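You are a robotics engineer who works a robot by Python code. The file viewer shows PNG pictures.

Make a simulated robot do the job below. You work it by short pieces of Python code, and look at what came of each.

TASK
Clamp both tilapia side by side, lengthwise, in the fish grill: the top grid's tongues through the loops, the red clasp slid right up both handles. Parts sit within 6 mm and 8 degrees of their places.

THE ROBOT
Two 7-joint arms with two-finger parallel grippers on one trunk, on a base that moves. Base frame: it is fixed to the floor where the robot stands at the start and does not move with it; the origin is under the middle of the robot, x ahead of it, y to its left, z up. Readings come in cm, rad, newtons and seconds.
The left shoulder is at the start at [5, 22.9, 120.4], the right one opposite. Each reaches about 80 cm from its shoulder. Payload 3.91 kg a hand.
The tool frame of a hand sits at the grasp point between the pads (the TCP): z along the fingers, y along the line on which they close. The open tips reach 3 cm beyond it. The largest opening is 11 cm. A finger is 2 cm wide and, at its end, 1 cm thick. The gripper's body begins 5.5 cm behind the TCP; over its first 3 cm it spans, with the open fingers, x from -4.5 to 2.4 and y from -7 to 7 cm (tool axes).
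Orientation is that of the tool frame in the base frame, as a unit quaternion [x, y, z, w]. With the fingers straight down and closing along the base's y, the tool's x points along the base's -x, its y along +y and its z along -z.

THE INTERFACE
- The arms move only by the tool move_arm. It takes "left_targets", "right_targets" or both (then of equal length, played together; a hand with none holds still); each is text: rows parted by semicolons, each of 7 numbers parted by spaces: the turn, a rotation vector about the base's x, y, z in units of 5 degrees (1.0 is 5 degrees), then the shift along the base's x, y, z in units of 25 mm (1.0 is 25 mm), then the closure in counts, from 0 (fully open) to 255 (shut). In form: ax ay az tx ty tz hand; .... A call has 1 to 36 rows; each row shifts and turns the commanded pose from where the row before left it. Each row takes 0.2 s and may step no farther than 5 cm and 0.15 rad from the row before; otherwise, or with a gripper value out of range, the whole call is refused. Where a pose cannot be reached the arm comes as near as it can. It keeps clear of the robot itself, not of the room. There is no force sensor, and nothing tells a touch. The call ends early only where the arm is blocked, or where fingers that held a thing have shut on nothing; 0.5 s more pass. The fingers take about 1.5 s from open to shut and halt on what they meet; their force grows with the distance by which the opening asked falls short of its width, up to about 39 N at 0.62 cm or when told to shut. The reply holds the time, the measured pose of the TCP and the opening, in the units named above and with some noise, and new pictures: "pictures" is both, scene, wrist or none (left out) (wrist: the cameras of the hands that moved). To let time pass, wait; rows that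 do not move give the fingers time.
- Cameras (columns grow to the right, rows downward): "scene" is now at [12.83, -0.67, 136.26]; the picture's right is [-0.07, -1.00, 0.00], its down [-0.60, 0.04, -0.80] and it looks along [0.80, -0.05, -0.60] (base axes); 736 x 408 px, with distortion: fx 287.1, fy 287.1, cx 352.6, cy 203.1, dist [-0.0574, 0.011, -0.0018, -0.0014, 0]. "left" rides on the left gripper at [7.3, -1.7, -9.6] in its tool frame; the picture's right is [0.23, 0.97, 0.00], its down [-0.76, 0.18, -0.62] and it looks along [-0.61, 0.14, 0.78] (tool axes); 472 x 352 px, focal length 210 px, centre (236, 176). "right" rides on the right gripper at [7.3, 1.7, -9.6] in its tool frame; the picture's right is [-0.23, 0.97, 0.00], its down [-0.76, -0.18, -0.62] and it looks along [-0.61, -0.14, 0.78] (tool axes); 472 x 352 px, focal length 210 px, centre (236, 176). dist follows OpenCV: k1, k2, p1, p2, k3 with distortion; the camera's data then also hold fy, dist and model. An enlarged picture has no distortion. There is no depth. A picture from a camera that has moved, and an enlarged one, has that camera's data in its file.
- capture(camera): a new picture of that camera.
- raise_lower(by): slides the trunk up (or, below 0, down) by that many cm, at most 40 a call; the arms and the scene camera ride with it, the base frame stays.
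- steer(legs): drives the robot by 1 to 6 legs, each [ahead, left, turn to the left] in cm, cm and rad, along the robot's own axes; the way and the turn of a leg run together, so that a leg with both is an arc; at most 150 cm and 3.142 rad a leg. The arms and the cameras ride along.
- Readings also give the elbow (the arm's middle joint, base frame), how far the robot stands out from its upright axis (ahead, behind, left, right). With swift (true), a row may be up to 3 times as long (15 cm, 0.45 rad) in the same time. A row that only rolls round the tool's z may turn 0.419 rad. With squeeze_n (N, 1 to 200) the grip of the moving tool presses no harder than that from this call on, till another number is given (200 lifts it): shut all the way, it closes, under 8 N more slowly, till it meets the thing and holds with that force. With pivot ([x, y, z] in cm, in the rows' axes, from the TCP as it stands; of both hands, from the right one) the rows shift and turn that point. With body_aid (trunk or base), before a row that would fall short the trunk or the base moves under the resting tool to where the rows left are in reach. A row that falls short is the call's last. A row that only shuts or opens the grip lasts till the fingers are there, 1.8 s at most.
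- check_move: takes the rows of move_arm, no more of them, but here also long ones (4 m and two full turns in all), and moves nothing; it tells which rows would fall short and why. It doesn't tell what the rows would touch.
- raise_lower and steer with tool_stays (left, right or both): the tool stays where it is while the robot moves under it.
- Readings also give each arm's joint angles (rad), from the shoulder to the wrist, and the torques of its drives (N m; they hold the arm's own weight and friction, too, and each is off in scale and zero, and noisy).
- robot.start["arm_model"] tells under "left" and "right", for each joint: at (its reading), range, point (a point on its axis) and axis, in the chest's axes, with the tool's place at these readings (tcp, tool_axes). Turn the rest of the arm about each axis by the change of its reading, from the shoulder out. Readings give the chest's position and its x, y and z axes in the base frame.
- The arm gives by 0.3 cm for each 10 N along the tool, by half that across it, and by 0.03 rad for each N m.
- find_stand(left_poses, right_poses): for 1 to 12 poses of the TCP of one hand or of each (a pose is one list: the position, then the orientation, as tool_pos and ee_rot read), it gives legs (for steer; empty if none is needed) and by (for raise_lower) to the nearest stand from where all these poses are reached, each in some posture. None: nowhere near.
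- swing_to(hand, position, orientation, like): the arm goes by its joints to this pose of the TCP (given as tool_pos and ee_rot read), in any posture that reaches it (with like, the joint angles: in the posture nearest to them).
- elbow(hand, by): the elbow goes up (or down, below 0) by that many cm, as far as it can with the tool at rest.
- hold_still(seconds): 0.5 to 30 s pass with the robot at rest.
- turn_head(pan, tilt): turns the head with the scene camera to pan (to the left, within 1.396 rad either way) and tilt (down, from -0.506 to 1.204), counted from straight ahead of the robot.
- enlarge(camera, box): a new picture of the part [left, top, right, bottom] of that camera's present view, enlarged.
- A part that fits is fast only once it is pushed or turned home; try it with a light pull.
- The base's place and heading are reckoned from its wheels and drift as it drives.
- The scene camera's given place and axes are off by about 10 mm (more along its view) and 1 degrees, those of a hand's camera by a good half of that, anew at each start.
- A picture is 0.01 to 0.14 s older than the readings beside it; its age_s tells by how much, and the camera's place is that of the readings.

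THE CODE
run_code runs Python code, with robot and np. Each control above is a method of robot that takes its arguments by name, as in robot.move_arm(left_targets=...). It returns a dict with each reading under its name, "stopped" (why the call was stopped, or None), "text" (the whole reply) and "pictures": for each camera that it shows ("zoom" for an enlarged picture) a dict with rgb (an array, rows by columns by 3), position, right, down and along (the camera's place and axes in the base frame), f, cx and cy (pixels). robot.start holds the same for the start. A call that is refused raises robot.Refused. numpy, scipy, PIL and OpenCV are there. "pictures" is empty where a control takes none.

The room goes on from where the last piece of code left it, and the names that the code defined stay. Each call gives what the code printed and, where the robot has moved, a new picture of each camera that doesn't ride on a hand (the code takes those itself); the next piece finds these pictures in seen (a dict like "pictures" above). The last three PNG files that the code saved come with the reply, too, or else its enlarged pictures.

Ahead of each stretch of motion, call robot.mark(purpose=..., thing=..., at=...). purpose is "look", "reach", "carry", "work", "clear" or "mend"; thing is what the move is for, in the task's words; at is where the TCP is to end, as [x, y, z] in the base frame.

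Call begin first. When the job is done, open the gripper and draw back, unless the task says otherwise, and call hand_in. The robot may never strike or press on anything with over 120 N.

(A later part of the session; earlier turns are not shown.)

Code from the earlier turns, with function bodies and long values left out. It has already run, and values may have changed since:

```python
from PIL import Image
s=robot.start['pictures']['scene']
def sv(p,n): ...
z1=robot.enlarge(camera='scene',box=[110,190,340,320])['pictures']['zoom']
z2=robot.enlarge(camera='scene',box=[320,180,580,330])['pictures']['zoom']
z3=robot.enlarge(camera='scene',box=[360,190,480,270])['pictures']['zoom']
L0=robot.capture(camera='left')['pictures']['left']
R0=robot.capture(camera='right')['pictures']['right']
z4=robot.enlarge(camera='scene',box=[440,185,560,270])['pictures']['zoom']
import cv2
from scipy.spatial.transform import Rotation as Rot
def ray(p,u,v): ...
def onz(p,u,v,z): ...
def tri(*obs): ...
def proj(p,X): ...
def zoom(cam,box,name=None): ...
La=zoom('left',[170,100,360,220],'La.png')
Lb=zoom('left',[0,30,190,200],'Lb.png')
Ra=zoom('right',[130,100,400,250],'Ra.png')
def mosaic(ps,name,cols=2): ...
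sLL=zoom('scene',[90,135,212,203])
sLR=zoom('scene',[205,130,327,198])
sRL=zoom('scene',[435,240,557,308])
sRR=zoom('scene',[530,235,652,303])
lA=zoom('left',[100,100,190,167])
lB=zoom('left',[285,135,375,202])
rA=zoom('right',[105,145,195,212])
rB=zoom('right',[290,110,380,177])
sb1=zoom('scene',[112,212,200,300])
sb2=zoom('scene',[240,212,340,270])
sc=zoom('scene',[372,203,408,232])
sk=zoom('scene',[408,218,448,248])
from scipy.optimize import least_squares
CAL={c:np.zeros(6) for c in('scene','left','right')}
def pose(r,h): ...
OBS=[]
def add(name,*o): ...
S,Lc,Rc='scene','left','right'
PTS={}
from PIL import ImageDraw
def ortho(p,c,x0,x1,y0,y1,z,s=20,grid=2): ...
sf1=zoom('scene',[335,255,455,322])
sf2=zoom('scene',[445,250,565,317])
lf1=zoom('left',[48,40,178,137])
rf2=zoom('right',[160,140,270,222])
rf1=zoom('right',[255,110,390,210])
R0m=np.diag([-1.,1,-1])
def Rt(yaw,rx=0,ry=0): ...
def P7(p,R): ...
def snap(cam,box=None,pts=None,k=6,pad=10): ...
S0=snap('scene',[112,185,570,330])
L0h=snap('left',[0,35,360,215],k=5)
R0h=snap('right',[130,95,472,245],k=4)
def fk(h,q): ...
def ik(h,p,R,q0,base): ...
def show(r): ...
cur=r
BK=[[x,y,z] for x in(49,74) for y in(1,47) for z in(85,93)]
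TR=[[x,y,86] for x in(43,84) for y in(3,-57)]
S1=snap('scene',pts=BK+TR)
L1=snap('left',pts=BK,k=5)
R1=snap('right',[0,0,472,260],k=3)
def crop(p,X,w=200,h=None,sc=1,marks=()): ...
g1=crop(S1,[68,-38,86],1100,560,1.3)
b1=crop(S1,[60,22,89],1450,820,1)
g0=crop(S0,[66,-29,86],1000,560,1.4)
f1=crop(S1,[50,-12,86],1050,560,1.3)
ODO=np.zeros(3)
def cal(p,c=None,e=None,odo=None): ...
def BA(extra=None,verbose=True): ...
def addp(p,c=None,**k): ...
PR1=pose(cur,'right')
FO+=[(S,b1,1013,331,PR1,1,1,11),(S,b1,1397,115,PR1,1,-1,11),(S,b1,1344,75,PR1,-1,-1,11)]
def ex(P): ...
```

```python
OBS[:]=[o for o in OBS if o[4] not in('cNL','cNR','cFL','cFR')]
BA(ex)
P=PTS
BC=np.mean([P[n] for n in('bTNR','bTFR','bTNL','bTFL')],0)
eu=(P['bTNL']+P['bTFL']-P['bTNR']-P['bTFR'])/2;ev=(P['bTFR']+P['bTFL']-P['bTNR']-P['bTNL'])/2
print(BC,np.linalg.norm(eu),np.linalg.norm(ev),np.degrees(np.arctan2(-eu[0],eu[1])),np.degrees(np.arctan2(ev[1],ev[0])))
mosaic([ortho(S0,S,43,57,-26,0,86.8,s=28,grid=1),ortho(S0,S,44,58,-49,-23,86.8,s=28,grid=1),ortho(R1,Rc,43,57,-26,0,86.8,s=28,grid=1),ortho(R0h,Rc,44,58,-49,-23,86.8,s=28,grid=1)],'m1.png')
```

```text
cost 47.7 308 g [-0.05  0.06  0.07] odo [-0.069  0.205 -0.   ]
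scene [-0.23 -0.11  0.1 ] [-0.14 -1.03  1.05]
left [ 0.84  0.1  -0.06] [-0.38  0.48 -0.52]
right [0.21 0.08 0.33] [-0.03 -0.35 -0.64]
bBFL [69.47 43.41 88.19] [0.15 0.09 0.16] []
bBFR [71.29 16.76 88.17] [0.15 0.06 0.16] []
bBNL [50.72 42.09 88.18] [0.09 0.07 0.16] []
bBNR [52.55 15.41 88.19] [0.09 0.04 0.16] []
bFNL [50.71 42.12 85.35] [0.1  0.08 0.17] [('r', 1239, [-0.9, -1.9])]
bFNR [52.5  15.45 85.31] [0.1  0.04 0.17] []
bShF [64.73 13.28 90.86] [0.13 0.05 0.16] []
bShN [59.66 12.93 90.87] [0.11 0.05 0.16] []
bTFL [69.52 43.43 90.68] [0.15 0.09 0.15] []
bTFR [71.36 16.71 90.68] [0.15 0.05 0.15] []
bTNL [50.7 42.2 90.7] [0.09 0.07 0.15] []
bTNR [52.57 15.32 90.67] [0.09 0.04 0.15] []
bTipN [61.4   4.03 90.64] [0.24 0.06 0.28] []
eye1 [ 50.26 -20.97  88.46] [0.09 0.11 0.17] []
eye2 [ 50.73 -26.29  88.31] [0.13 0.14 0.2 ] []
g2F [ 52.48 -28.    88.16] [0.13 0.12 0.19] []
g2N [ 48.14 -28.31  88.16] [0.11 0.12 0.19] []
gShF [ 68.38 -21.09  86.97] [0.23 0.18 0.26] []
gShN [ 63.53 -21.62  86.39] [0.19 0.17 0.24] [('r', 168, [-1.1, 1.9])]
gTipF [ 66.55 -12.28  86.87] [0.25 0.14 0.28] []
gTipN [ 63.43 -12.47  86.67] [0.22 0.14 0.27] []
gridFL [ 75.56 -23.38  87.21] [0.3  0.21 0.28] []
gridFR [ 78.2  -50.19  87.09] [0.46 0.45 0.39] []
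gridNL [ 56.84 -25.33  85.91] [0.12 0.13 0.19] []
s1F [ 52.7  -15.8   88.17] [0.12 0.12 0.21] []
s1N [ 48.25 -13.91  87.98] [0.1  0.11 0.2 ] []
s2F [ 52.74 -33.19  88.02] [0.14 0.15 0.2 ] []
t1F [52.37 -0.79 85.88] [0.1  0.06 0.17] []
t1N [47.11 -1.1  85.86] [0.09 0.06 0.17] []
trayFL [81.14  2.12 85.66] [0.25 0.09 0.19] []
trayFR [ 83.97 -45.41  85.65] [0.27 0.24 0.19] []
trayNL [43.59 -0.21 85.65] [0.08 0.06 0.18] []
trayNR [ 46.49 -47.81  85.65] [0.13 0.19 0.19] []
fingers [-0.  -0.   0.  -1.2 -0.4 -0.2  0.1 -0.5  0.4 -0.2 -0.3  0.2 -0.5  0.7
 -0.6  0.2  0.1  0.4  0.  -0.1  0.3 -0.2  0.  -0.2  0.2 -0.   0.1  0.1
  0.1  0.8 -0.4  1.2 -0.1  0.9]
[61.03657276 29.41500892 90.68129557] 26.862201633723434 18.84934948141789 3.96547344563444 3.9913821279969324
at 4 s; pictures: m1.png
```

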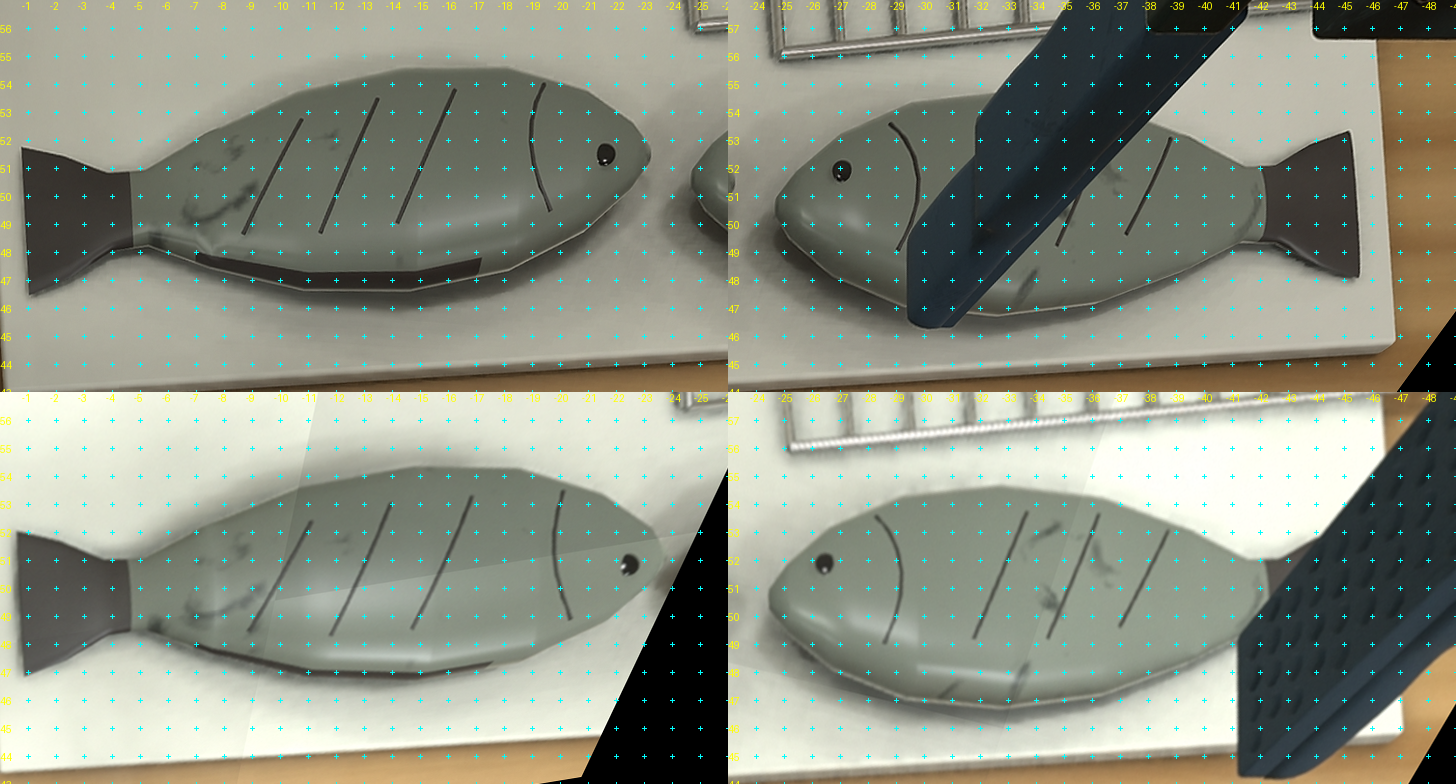

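```python
from scipy.spatial.transform import Slerp
from scipy.ndimage import gaussian_filter1d
B1=[7,18.12,120.44,0.3947]
def cnt(gap): return float(np.clip(255*(1-gap/11.0),0,255))
GR={'right':0.,'left':0.}
def plan(h,wps,v=3.6,w=0.13,blend=2.0,start=None,ramp=2.0):
    p0,Ra_=start or pose(cur,h);Ps=[p0];Rs=[Ra_];G=[GR[h]]
    for wp in wps:
        Ps.append(np.array(wp[0],float));Rs.append(wp[1] if wp[1] is not None else Rs[-1]);G.append(wp[2] if len(wp)>2 else G[-1])
    Ps=np.array(Ps);Rr=Rot.from_matrix(np.array(Rs))
    T=np.r_[0,np.cumsum([max(np.linalg.norm(Ps[i+1]-Ps[i])/v,(Rr[i+1]*Rr[i].inv()).magnitude()/w,1e-3) for i in range(len(wps))])]
    N=400;tt=np.linspace(0,T[-1],N);X=np.c_[[np.interp(tt,T,Ps[:,k]) for k in range(3)]].T
    Q=Slerp(T,Rr)(np.clip(tt,0,T[-1])).as_quat()
    for i in range(1,N):
        if Q[i]@Q[i-1]<0: Q[i]*=-1
    A=np.c_[X,Q]
    if blend>0 and len(wps)>1:
        E=np.r_[2*A[0]-A[:0:-1],A,2*A[-1]-A[-2::-1]];A=gaussian_filter1d(E,blend/v/T[-1]*N,axis=0)[N-1:2*N-1]
    n=1
    while True:
        k=np.arange(n);sp=np.minimum(1,np.minimum(k+1,n-k)/(ramp+1))
        if sp.sum()>=T[-1]: break
        n+=1
    ts=np.r_[0,np.cumsum(sp)]/sp.sum()*T[-1]
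    B=np.c_[[np.interp(ts,tt,A[:,k]) for k in range(7)]].T;g=np.interp(ts,T,G);Rq=Rot.from_quat(B[:,3:])
    return [np.r_[np.degrees((Rq[i+1]*Rq[i].inv()).as_rotvec())/5,(B[i+1,:3]-B[i,:3])/2.5,round(g[i+1])] for i in range(n)]
def txt(rows): return '; '.join(' '.join(f'{x:.4f}' for x in r[:6])+f' {int(r[6])}' for r in rows)
def brief(r,h='right'):
    p,R=pose(r,h);e=Rot.from_matrix(R@R0m).as_euler('zxy',degrees=True)
    print(h,'t',r['t'],'stop',r['stopped'],'p',p,'yaw,rx,ry',e.round(1),'gap',r[h+'_finger_gap'],'\n  q',r[h+'_joint angles'],'tau',r[h+'_joint torques'],'el',r[h+'_elbow'],'chest',r['chest position'])
def go(h,rows,**k):
    global cur
    cur=robot.move_arm(**{h+'_targets':txt(rows)},**k);GR[h]=rows[-1][6];brief(cur,h);return cur
def chk(h,rows): print(len(rows),robot.check_move(**{h+'_targets':txt(rows)})['text'])
q1,e,el=ik('right',[50.7,-32.7,98],Rt(93.4),np.array([1.25,1.9,-1.5,1.6,1.6,-1.4,-1.5]),B1);print(q1,e,el)
robot.mark(purpose='reach',thing='right-hand tilapia',at=[50.7,-32.7,89.1])
t=P7([50.7,-32.7,98],Rt(93.4))
cur=robot.swing_to(hand='right',position=t[:3],orientation=t[3:],like=[float(x) for x in q1]);brief(cur)
R2=snap('right',[0,0,472,260],k=3);sv(R2,'m1.png')
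Image.fromarray(ortho(R2,Rc,44,60,-49,-23,86.8,s=36,grid=1)).save('m2.png')
```

```text
[ 1.29034202  2.01191816 -1.53733887  1.66979699  1.66954492 -1.34034671
 -1.58689714] 2.5765005298998116e-05 [ 21.39884151 -31.98242165 123.66993047]
right t 7.6 stop None p [ 50.86 -32.72  98.11] yaw,rx,ry [93.3  0.1  0.1] gap 10.97 
  q [1.23, 2.012, -1.506, 1.667, 1.696, -1.318, -1.593] tau [0.24, 5.05, 7.05, -0.93, 0.12, -0.11, 0.1] el [21.59, -31.75, 124.13] chest [7.01, 18.12, 120.41]
at 8 s; pictures: scene, m1.png, m2.png
```

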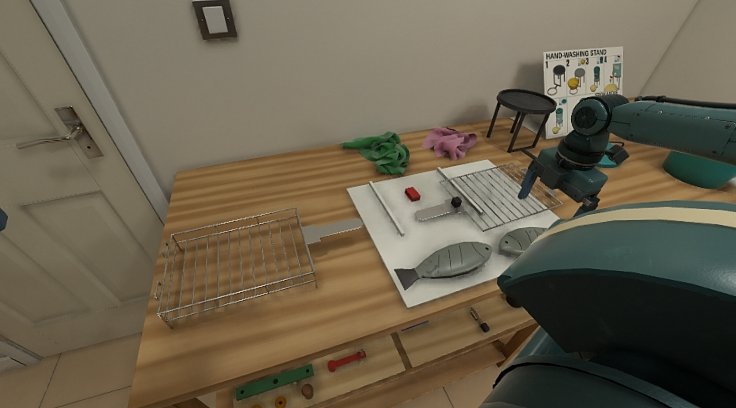

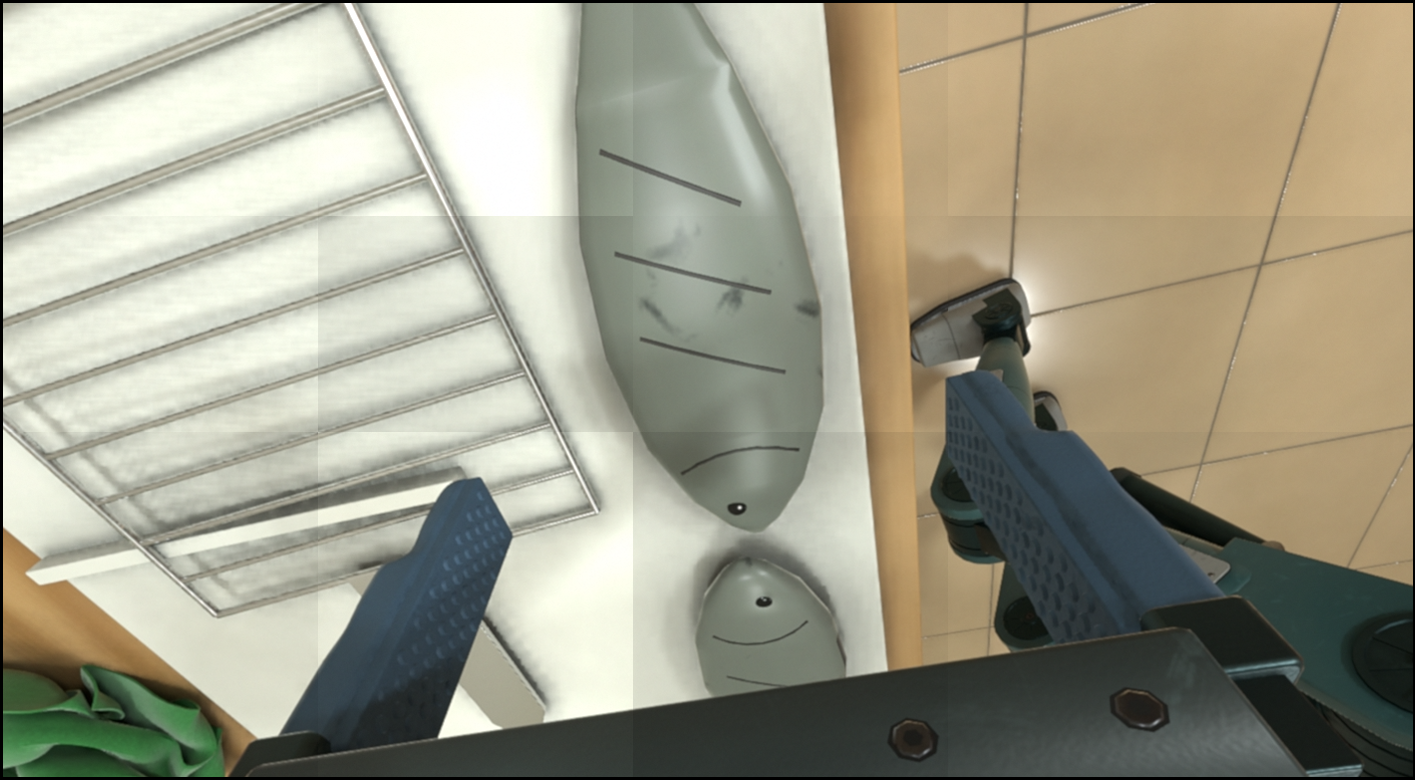

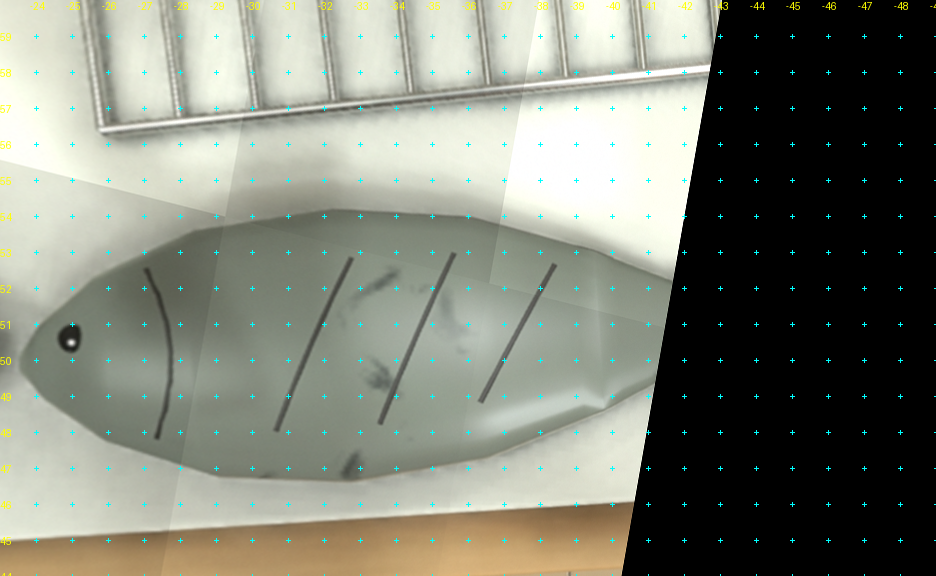

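```python
addp(R2,eye1=(764,601),eye2=(737,508),g2F=(682,473),g2N=(798,450),s2F=(641,339),gridNL=(597,511),gridFL=(219,614))
BA(ex,verbose=False)
def bframe():
    global BC,BY,BU,BV
    BC=np.mean([P[n] for n in('bTNR','bTFR','bTNL','bTFL')],0)
    eu=(P['bTNL']+P['bTFL']-P['bTNR']-P['bTFR'])/2;ev=(P['bTFR']+P['bTFL']-P['bTNR']-P['bTNL'])/2
    BY=np.degrees(np.arctan2(-eu[0],eu[1]));a=np.radians(BY);BU=np.array([-np.sin(a),np.cos(a),0]);BV=np.array([np.cos(a),np.sin(a),0])
    print(BC,BY,np.linalg.norm(eu),np.linalg.norm(ev))
bframe()
def bk(u,v,z=0): return BC+u*BU+v*BV+[0,0,z]
for n in('eye1','eye2','gridNL','gridFL','trayNL','bBNR','bFNR'): print(n,P[n].round(2))
rows=plan('right',[([50.45,-32.7,89.15],Rt(94),cnt(9.2))],v=2.2)
rows2=plan('right',[([50.45,-32.7,97],None),(bk(2.7,4.2,9),Rt(94))],start=(np.array([50.45,-32.7,89.15]),Rt(94)))
chk('right',rows+rows2)
```

```text
cost 53.4 322 g [-0.05  0.06  0.1 ] odo [-0.098  0.236 -0.   ]
scene [-0.33  0.02  0.13] [-0.24 -1.08  1.1 ]
left [0.89 0.   0.01] [-0.36  0.47 -0.47]
right [0.35 0.03 0.42] [-0.03 -0.33 -0.63]
[60.99091678 29.34990663 90.66313196] 3.8610884738779383 26.83244326714764 18.81507733933101
eye1 [ 50.14 -20.98  88.43]
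eye2 [ 50.53 -26.19  88.42]
gridNL [ 56.69 -25.3   85.95]
gridFL [ 75.42 -23.44  87.11]
trayNL [43.51 -0.21 85.66]
bBNR [52.49 15.38 88.18]
bFNR [52.44 15.42 85.31]
30 every row is in reach
at 8 s; pictures: scene
```

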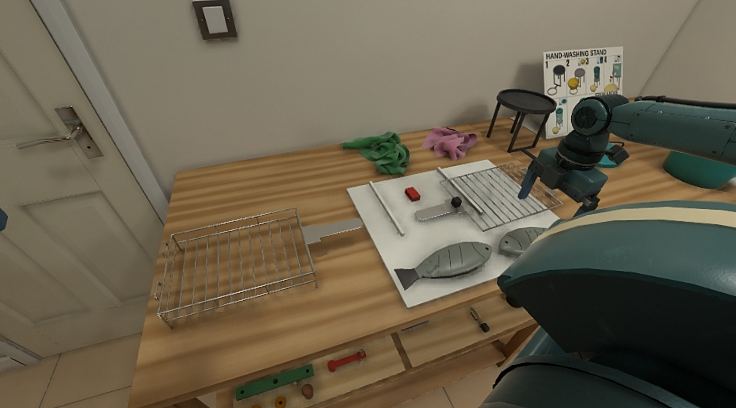

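```python
rows=plan('right',[([50.4,-32.7,89.2],Rt(94),cnt(9.2))],v=2.2)
rows.append(np.r_[np.zeros(6),255])
go('right',rows,squeeze_n=16)
R3=snap('right',[0,0,472,260],k=2);sv(R3,'m1.png')
```

```text
right t 10.7 stop None p [ 50.25 -32.55  89.11] yaw,rx,ry [94.2 -0.1 -0.1] gap 7.51 
  q [1.183, 1.922, -1.747, 1.616, 1.696, -1.025, -1.602] tau [1.12, 5.71, 6.11, -1.1, 0.04, -0.13, 0.06] el [24.11, -31.82, 123.38] chest [7.0, 18.13, 120.41]
at 11 s; pictures: scene, m1.png
```

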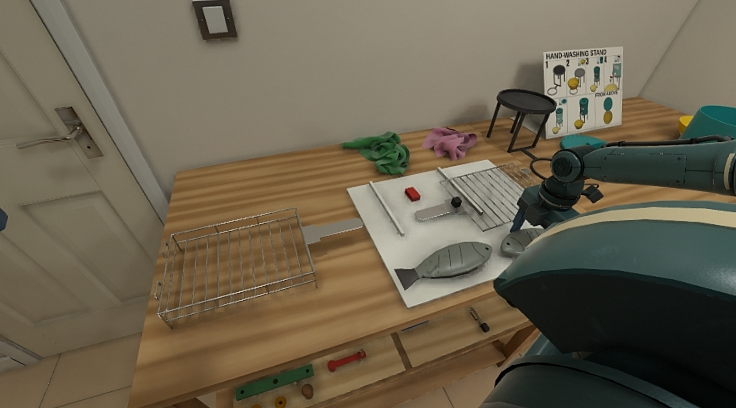

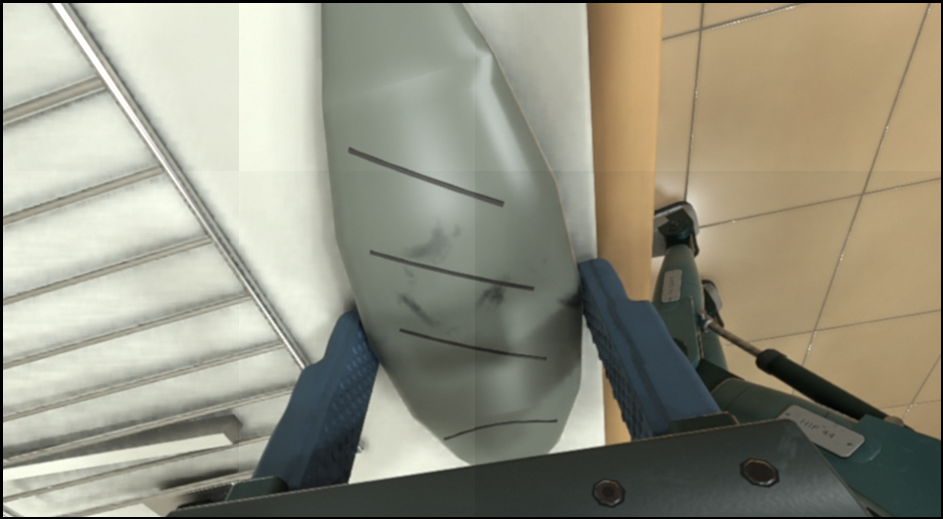

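```python
CMD={'right':(np.array([50.24,-32.68,89.09]),Rt(94.1,-0.1,-0.1)),'left':pose(cur,'left')}
def go(h,rows,**k):
    global cur
    cur=robot.move_arm(**{h+'_targets':txt(rows)},**k);GR[h]=rows[-1][6];brief(cur,h)
    p,R=CMD[h]
    for r in rows: p=p+2.5*r[3:6];R=Rot.from_rotvec(np.radians(5*r[:3])).as_matrix()@R
    CMD[h]=(p,R) if cur['stopped'] is None else pose(cur,h);print('  cmd',CMD[h][0].round(2),Rot.from_matrix(CMD[h][1]@R0m).as_euler('zxy',degrees=True).round(1));return cur
def pl(wps,h='right',**k): return plan(h,wps,start=CMD[h],**k)
tg=bk(2.6,4.3,1.15)
robot.mark(purpose='carry',thing='first tilapia into the fish grill',at=[float(x) for x in tg])
rows=pl([([50.4,-32,96.5],None),(bk(-2,3.5,7.5),Rt(BY+90)),(bk(2.6,4.3,5),Rt(BY+90))],blend=2.5)
go('right',rows)
R4=snap('right',[0,0,472,260],k=2);sv(R4,'m1.png')
S4=snap('scene',pts=BK);L4=snap('left',pts=BK,k=4)
b4=crop(S4,bk(0,0,0),1250,800);sv(b4,'m2.png');sv(L4,'m3.png')
```

```text
right t 15.7 stop None p [65.06 32.25 95.68] yaw,rx,ry [94.2 -0.1 -0.1] gap 7.5 
  q [1.393, 0.22, -1.415, 0.963, 1.36, -1.564, -0.52] tau [18.36, 0.59, 6.0, 1.16, 0.0, 0.01, 0.1] el [50.19, 6.28, 115.33] chest [7.03, 18.14, 120.45]
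  cmd [65.11 32.23 95.66] [93.9  0.   0. ]
at 16 s; pictures: scene, m1.png, m2.png, m3.png
```

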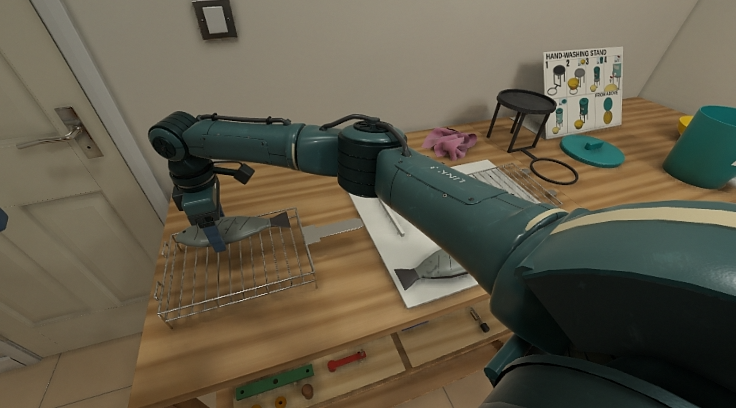

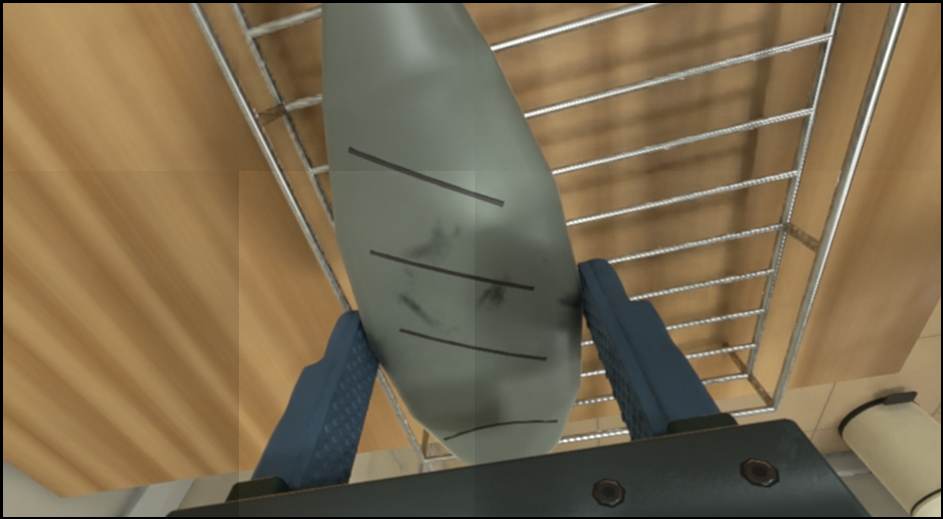

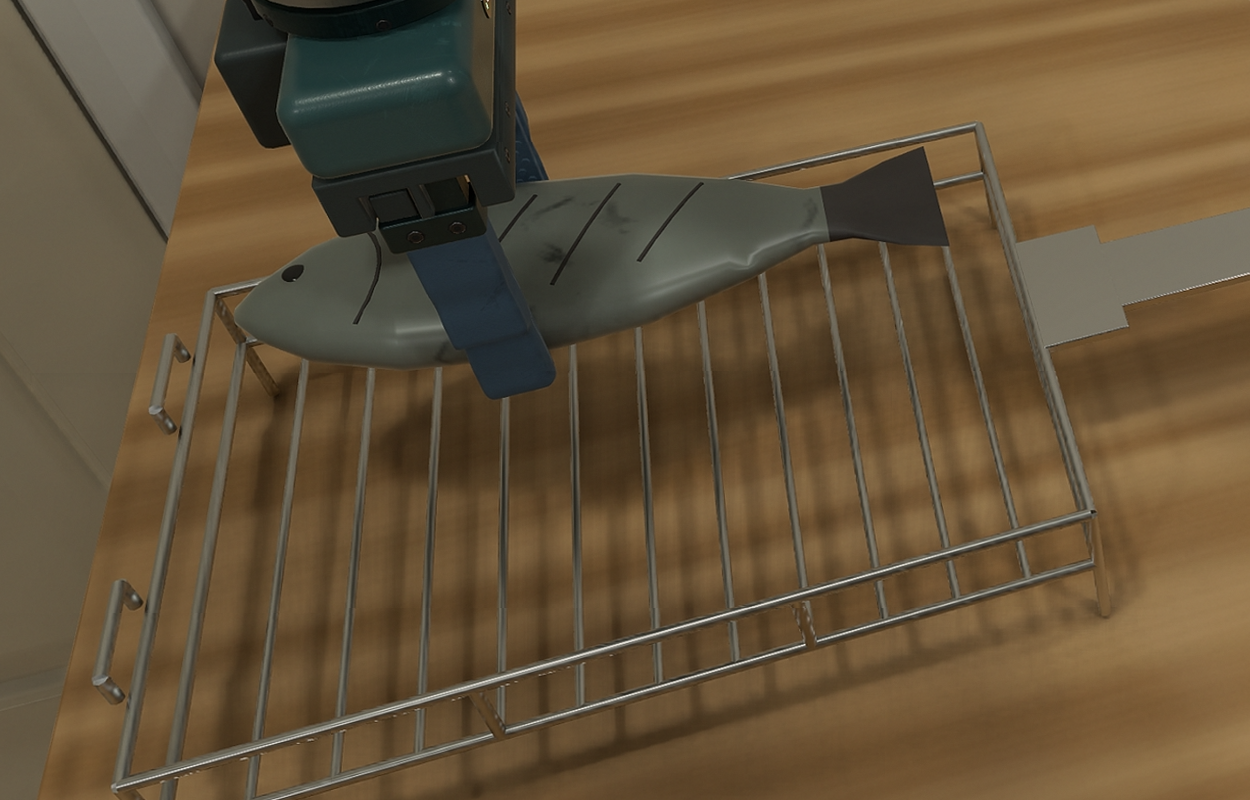

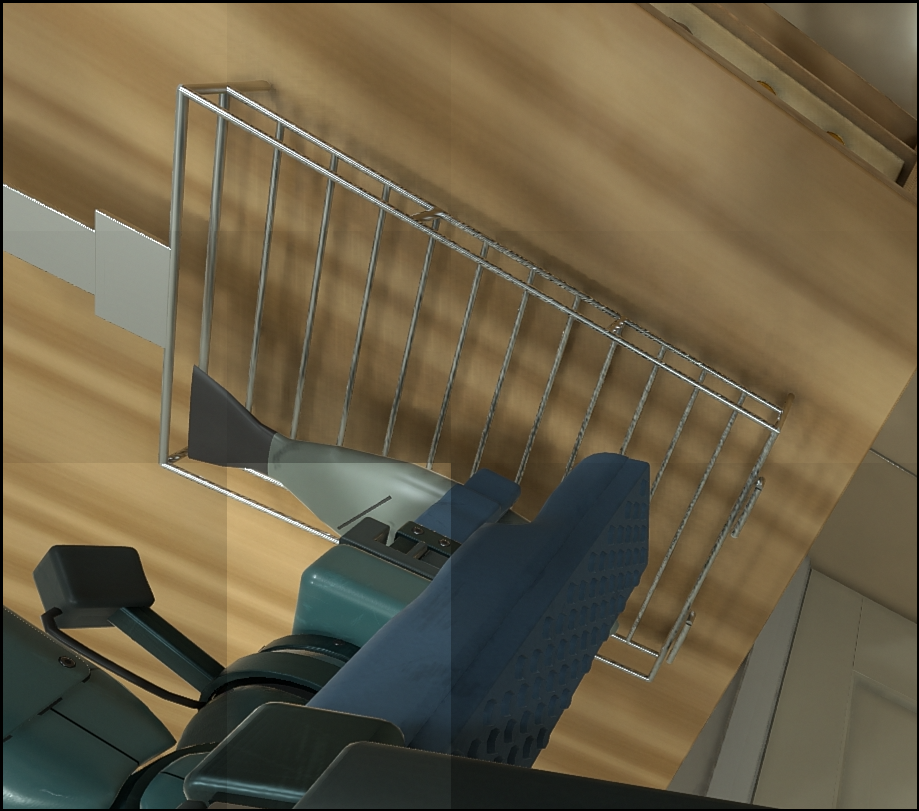

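```python
addp(R4,bTNL=(775,408),bBNL=(748,374),bTFL=(423,460),pNT=(818,248),pNB=(786,226),pFT=(258,121),pFB=(283,109))
addp(b1,pFT=(602,174),pFB=(615,221),pNT=(338,680),pNB=(361,727))
addp(L1,pFT=(436,682),pFB=(464,655),pNT=(762,416),pNB=(781,401))
addp(b4,bTNL=(119,786),bShN=(1128,323),bShF=(1094,226))
BA(ex);bframe()
def tob(X): d=np.array(X)-BC;return np.array([d@BU,d@BV,d[2]]).round(2)
def T(*o): return tri(*[(cal(p),u,v) for p,u,v in o])
for n,o in dict(tailN=[(b4,948,245),(L4,194,366)],tailF=[(b4,923,147),(L4,188,458)],ftipR=[(b4,554,384),(L4,482,468)],ftipL=[(b4,490,401),(L4,521,484)]).items():
    X,e=T(*o);print(n,tob(X),e)
print('tcp',tob(cur['right_tool_pos']))
for uv in[(196,5),(258,121),(345,305),(900,5),(818,248),(775,408)]: print(tob(onz(cal(R4),*uv,BC[2])))
```

```text
cost 93.2 358 g [-0.04  0.08  0.19] odo [-0.128  0.255 -0.002]
scene [-0.18 -0.05  0.13] [-0.19 -0.92  1.04]
left [ 0.69  0.08 -0.05] [-0.36  0.39 -0.46]
right [0.02 0.02 0.44] [-0.03 -0.52 -0.67]
bBFL [69.67 43.5  87.98] [0.09 0.06 0.12] []
bBFR [71.46 16.74 87.96] [0.09 0.05 0.12] []
bBNL [50.87 42.23 87.94] [0.04 0.05 0.11] []
bBNR [52.62 15.42 87.98] [0.05 0.04 0.12] []
bFNL [50.81 42.2  85.2 ] [0.06 0.06 0.13] []
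bFNR [52.57 15.47 85.14] [0.05 0.04 0.13] []
bShF [64.84 13.26 90.67] [0.08 0.04 0.13] []
bShN [59.76 12.92 90.71] [0.07 0.04 0.13] []
bTFL [69.7 43.5 90.5] [0.06 0.06 0.12] []
bTFR [71.51 16.7  90.51] [0.08 0.04 0.12] []
bTNL [50.84 42.31 90.52] [0.04 0.04 0.11] []
bTNR [52.63 15.33 90.49] [0.05 0.03 0.12] []
bTipN [61.43  3.99 90.5 ] [0.22 0.05 0.27] []
eye1 [ 50.15 -20.98  88.39] [0.04 0.04 0.11] [('l', 128, [0.4, -1.8])]
eye2 [ 50.55 -26.21  88.35] [0.04 0.04 0.11] []
g2F [ 52.34 -28.02  88.13] [0.04 0.04 0.11] []
g2N [ 47.97 -28.29  88.17] [0.04 0.04 0.11] []
gShF [ 68.32 -21.16  86.9 ] [0.21 0.15 0.24] []
gShN [ 63.46 -21.69  86.32] [0.16 0.14 0.22] [('r', 168, [-0.8, 1.9])]
gTipF [ 66.53 -12.36  86.78] [0.22 0.12 0.26] []
gTipN [ 63.39 -12.53  86.58] [0.19 0.12 0.24] []
gridFL [ 75.47 -23.47  87.12] [0.06 0.05 0.12] []
gridFR [ 78.37 -50.55  86.81] [0.44 0.41 0.37] []
gridNL [ 56.72 -25.31  85.9 ] [0.04 0.04 0.11] []
pFB [70.94 25.72 87.96] [0.08 0.04 0.17] []
pFT [70.9  25.72 90.44] [0.08 0.04 0.16] [('s', 602, [-2.4, 0.6])]
pNB [51.48 33.36 87.98] [0.04 0.04 0.11] []
pNT [51.59 33.3  90.27] [0.04 0.04 0.11] [('l', 762, [-0.8, 2.2])]
s1F [ 52.61 -15.83  88.11] [0.1  0.1  0.18] []
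s1N [ 48.17 -13.92  87.91] [0.07 0.09 0.17] []
s2F [ 52.63 -33.26  87.94] [0.04 0.04 0.12] []
t1F [52.33 -0.81 85.81] [0.06 0.04 0.13] []
t1N [47.06 -1.11 85.79] [0.05 0.04 0.13] []
trayFL [81.25  2.04 85.54] [0.18 0.07 0.15] []
trayFR [ 83.96 -45.6   85.54] [0.21 0.17 0.15] []
trayNL [43.56 -0.21 85.54] [0.05 0.04 0.14] []
trayNR [ 46.35 -47.91  85.53] [0.1  0.13 0.15] []
fingers [ 0.4  0.5  0.6 -0.9  0.7  0.1 -0.8 -1.  -0.3 -1.  -1.3 -0.8 -1.1  0.3
 -1.2  0.1  0.3  0.1  0.1 -0.2  0.8  1.   0.6  0.9  0.2  0.9  0.1  1.1
  0.1  1.  -0.1  1.1 -0.   0.8]
[61.16942223 29.45957301 90.50534339] 3.82801228763106 26.95033621006793 18.91385859859212
tailN [-11.23   1.5    2.02] [0.02, 0.02]
tailF [-11.21   6.8    1.97] [0.03, 0.03]
ftipR [ 1.58 -0.74  2.28] [0.01, 0.01]
ftipL [ 3.47 -0.92  2.35] [0.04, 0.04]
tcp [2.52 4.07 5.17]
[-7.31  9.56  0.  ]
[-4.36  9.42  0.  ]
[2.66 9.54 0.  ]
[-2.92 -9.36  0.  ]
[ 4.38 -9.13  0.  ]
[13.45 -9.39  0.  ]
at 16 s; pictures: none, as the robot has not moved
```

```python
rows=pl([(bk(2.9,4.22,1.2),None)],v=1.2)
go('right',rows)
R5=snap('right',[0,0,472,260],k=2);sv(R5,'m1.png')
S5=snap('scene',pts=BK);b5=crop(S5,bk(0,0,0),1250,800,marks=[P[n] for n in('bTNR','bTFR','bTNL','bTFL')]);sv(b5,'m2.png')
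```

```text
right t 17.3 stop None p [65.29 32.66 91.87] yaw,rx,ry [94.2 -0.1 -0.1] gap 7.5 
  q [1.333, 0.185, -1.428, 0.89, 1.325, -1.497, -0.552] tau [18.36, -0.73, 5.93, 0.85, 0.05, -0.01, -0.02] el [49.47, 7.01, 113.55] chest [7.02, 18.13, 120.45]
  cmd [65.19 32.63 91.71] [93.9  0.   0. ]
at 17 s; pictures: scene, m1.png, m2.png
```

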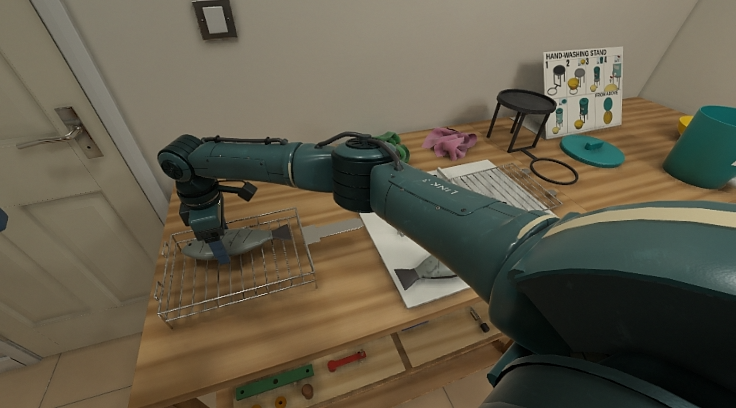

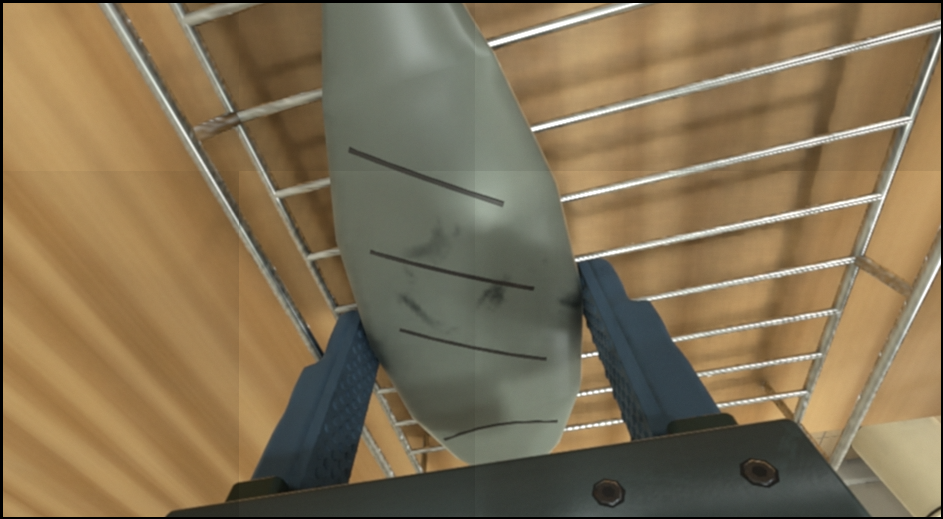

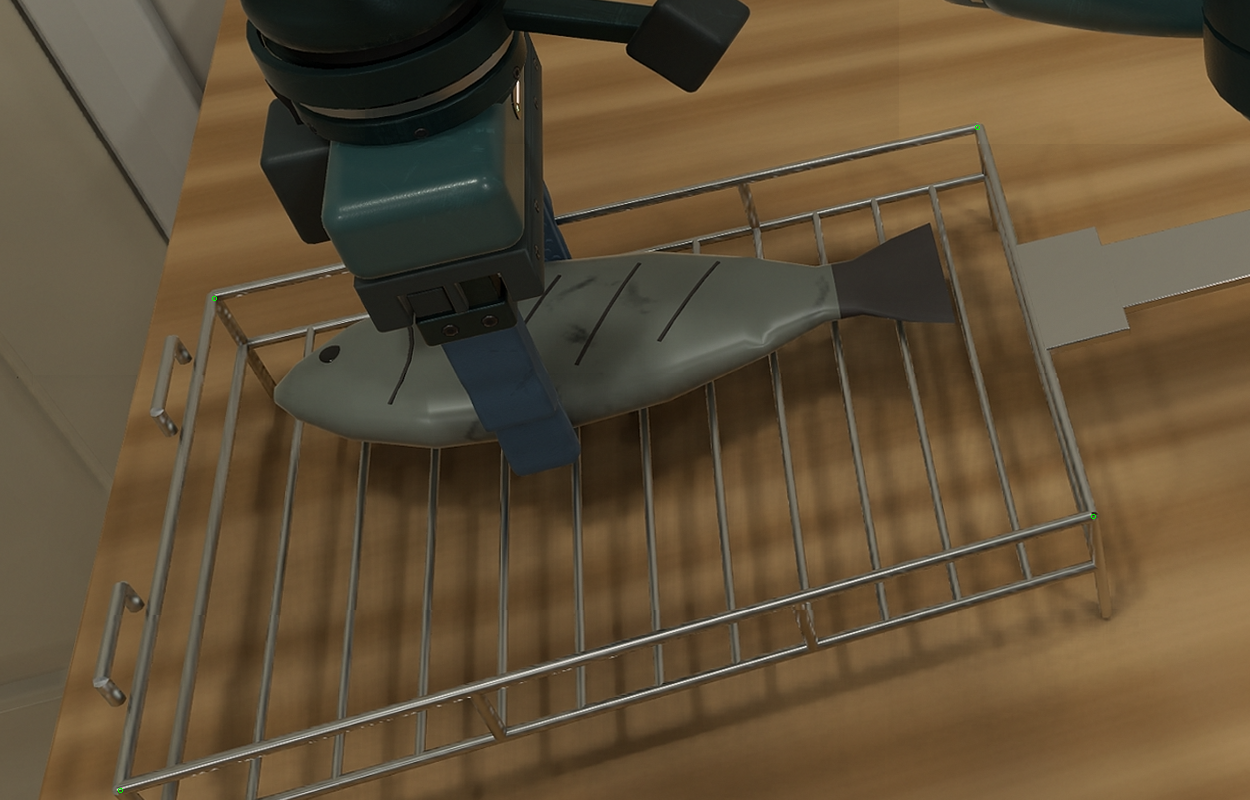

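```python
robot.mark(purpose='clear',thing='first tilapia',at=[float(x) for x in bk(2.9,4.1,7)])
rows=pl([(bk(2.9,4.12,1.05),None,cnt(8.2))],v=1.2)
rows.append(np.r_[np.zeros(6),rows[-1][6]])
go('right',rows)
if cur['right_finger_gap']>7.9:
    robot.mark(purpose='reach',thing='second tilapia',at=[50.45,-14.5,89.1])
    rows=pl([(bk(2.9,4.12,7.5),None,cnt(8.2)),([51.5,-11,99],Rt(93.3),cnt(9.4)),([50.45,-14.5,95],Rt(93.3))],blend=1.6)
    go('right',rows)
    R6=snap('right',[0,0,472,260],k=3);sv(R6,'m1.png')
    Image.fromarray(ortho(R6,Rc,44,58,-25,1,87,s=36,grid=1)).save('m2.png')
    S6=snap('scene',pts=BK);L6=snap('left',pts=BK,k=4)
    mosaic([ortho(S6,S,49,73,12,46,89.5,s=21,grid=2),ortho(L6,Lc,49,73,12,46,89.5,s=21,grid=2)],'m3.png')
```

```text
right t 18.1 stop None p [65.2  32.79 91.6 ] yaw,rx,ry [94.2  0.1 -0.1] gap 8.21 
  q [1.33, 0.188, -1.428, 0.897, 1.323, -1.496, -0.548] tau [17.1, -0.08, 5.48, 0.64, 0.14, -0.12, 0.02] el [49.78, 7.08, 113.3] chest [7.0, 18.12, 120.45]
  cmd [65.09 32.63 91.56] [93.9  0.   0. ]
right t 22.1 stop None p [ 50.37 -14.37  95.11] yaw,rx,ry [93.2  0.2  0.1] gap 9.43 
  q [1.204, 1.826, -1.497, 2.112, 1.504, -1.281, -0.934] tau [3.1, 4.14, 6.39, 0.22, 0.05, -0.19, 0.08] el [27.33, -31.38, 122.8] chest [7.06, 18.2, 120.44]
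  cmd [ 50.45 -14.5   95.  ] [93.3  0.   0. ]
at 22 s; pictures: scene, m1.png, m2.png, m3.png
```

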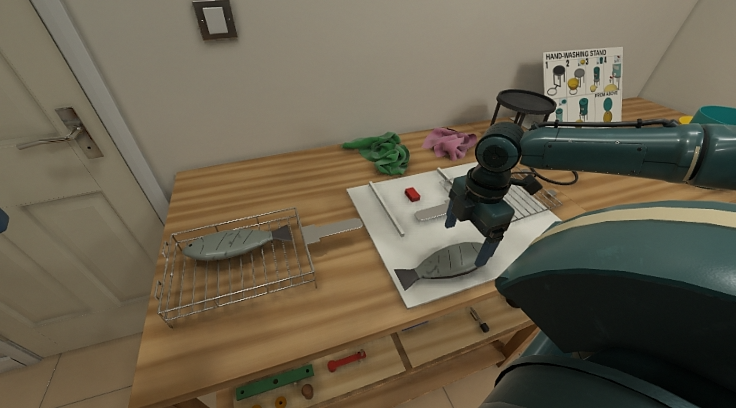

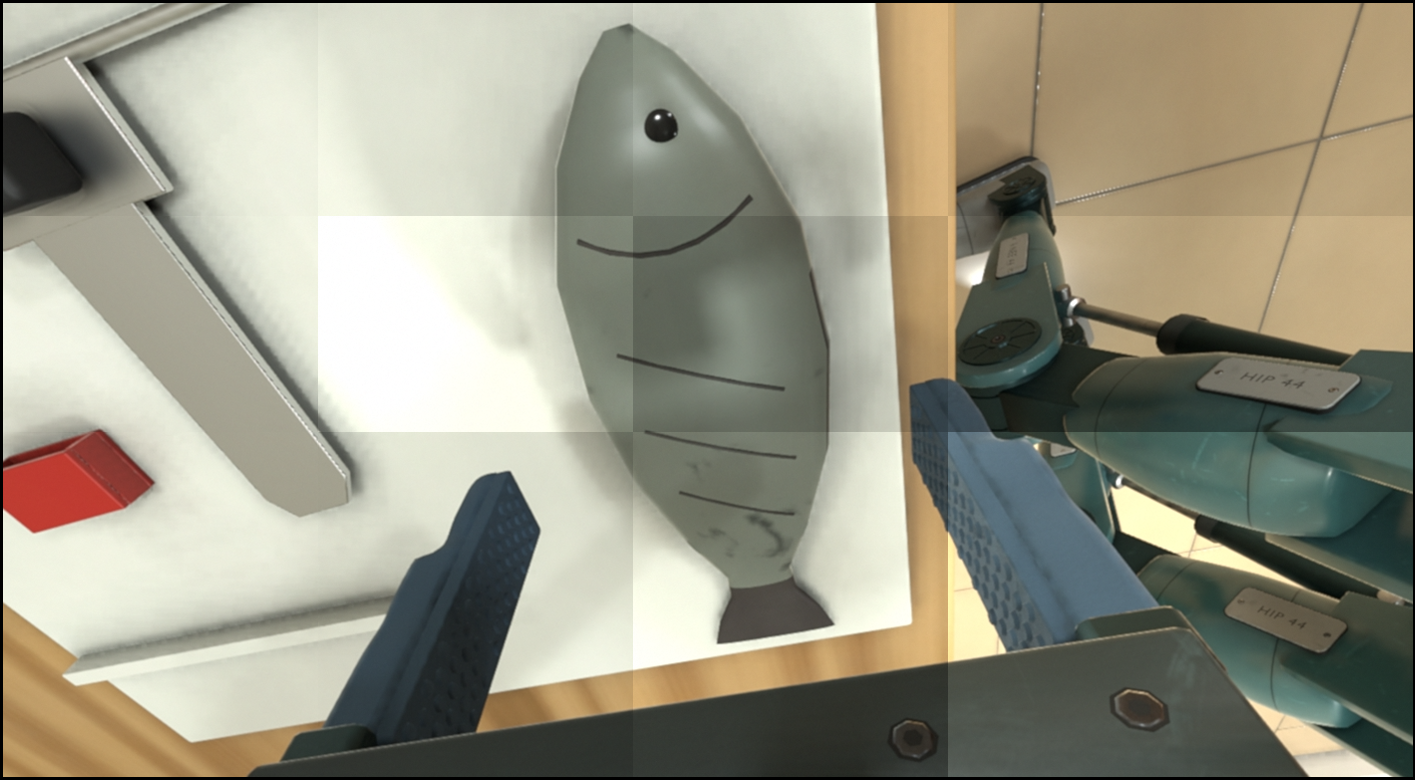

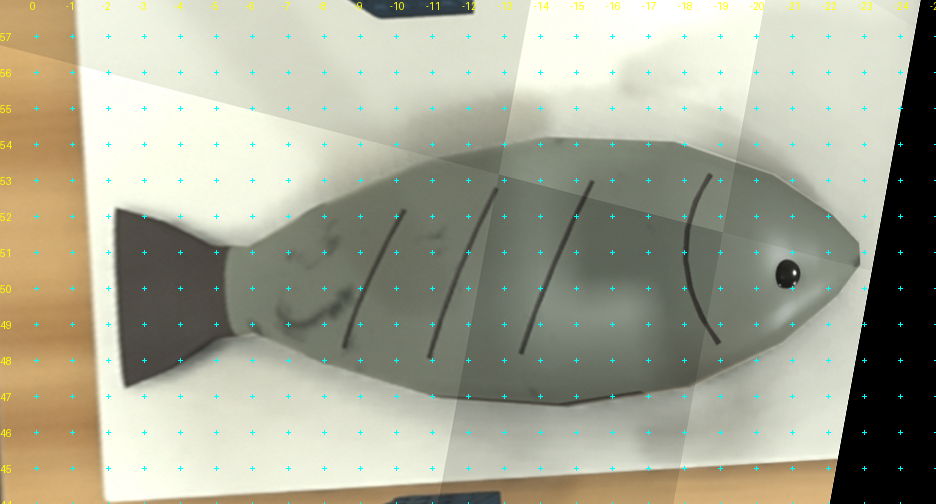

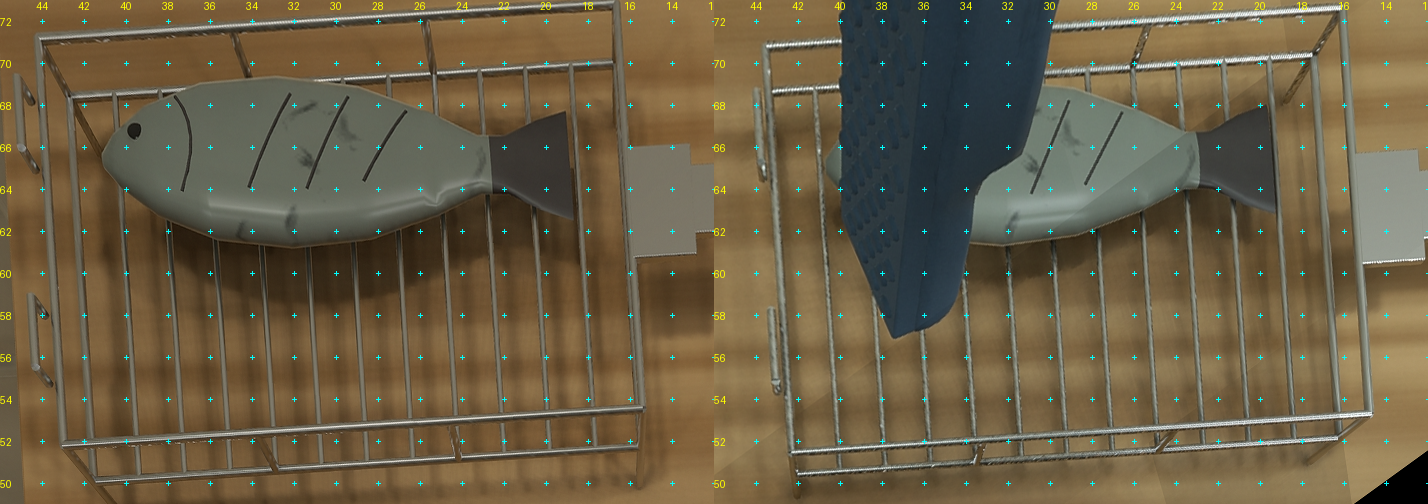

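```python
rows=pl([([50.5,-14.4,89.1],Rt(93.3))],v=2.2)
rows.append(np.r_[np.zeros(6),255])
go('right',rows,squeeze_n=16)
R7=snap('right',[0,0,472,260],k=3);zg=cur['right_tool_pos'][2]
if 7.2<cur['right_finger_gap']<7.9:
    robot.mark(purpose='carry',thing='second tilapia into the fish grill',at=[float(x) for x in bk(-3.1,-4.25,1.15)])
    rows=pl([([50.6,-14,96.5],None),(bk(-6,-4.3,7),Rt(BY+89.8)),(bk(-3.1,-4.25,5),Rt(BY+89.8))],blend=2.2)
    go('right',rows)
    R8=snap('right',[0,0,472,260],k=2);sv(R8,'m1.png')
    S8=snap('scene',pts=BK);L8=snap('left',pts=BK,k=4)
    b8=crop(S8,bk(0,0,0),1250,800,marks=[P[n] for n in('bTNR','bTFR','bTNL','bTFL')]);sv(b8,'m2.png');sv(L8,'m3.png')
```

```text
right t 24.8 stop None p [ 50.53 -14.24  89.12] yaw,rx,ry [93.2  0.2  0.2] gap 7.54 
  q [1.108, 1.745, -1.602, 2.049, 1.407, -1.107, -0.89] tau [3.87, 5.91, 5.86, 0.4, 0.13, -0.08, 0.04] el [29.7, -30.8, 121.98] chest [7.06, 18.2, 120.44]
  cmd [ 50.5 -14.4  89.1] [93.3  0.   0. ]
right t 28.4 stop None p [57.17 26.12 95.56] yaw,rx,ry [93.6  0.3  0. ] gap 7.54 
  q [1.347, 0.527, -1.436, 1.573, 1.381, -1.587, -0.209] tau [15.46, 1.02, 7.49, 1.06, 0.05, 0.06, 0.07] el [51.04, -3.29, 114.47] chest [7.1, 18.1, 120.09]
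  cmd [57.14 26.08 95.51] [93.6  0.   0. ]
at 28 s; pictures: scene, m1.png, m2.png, m3.png
```

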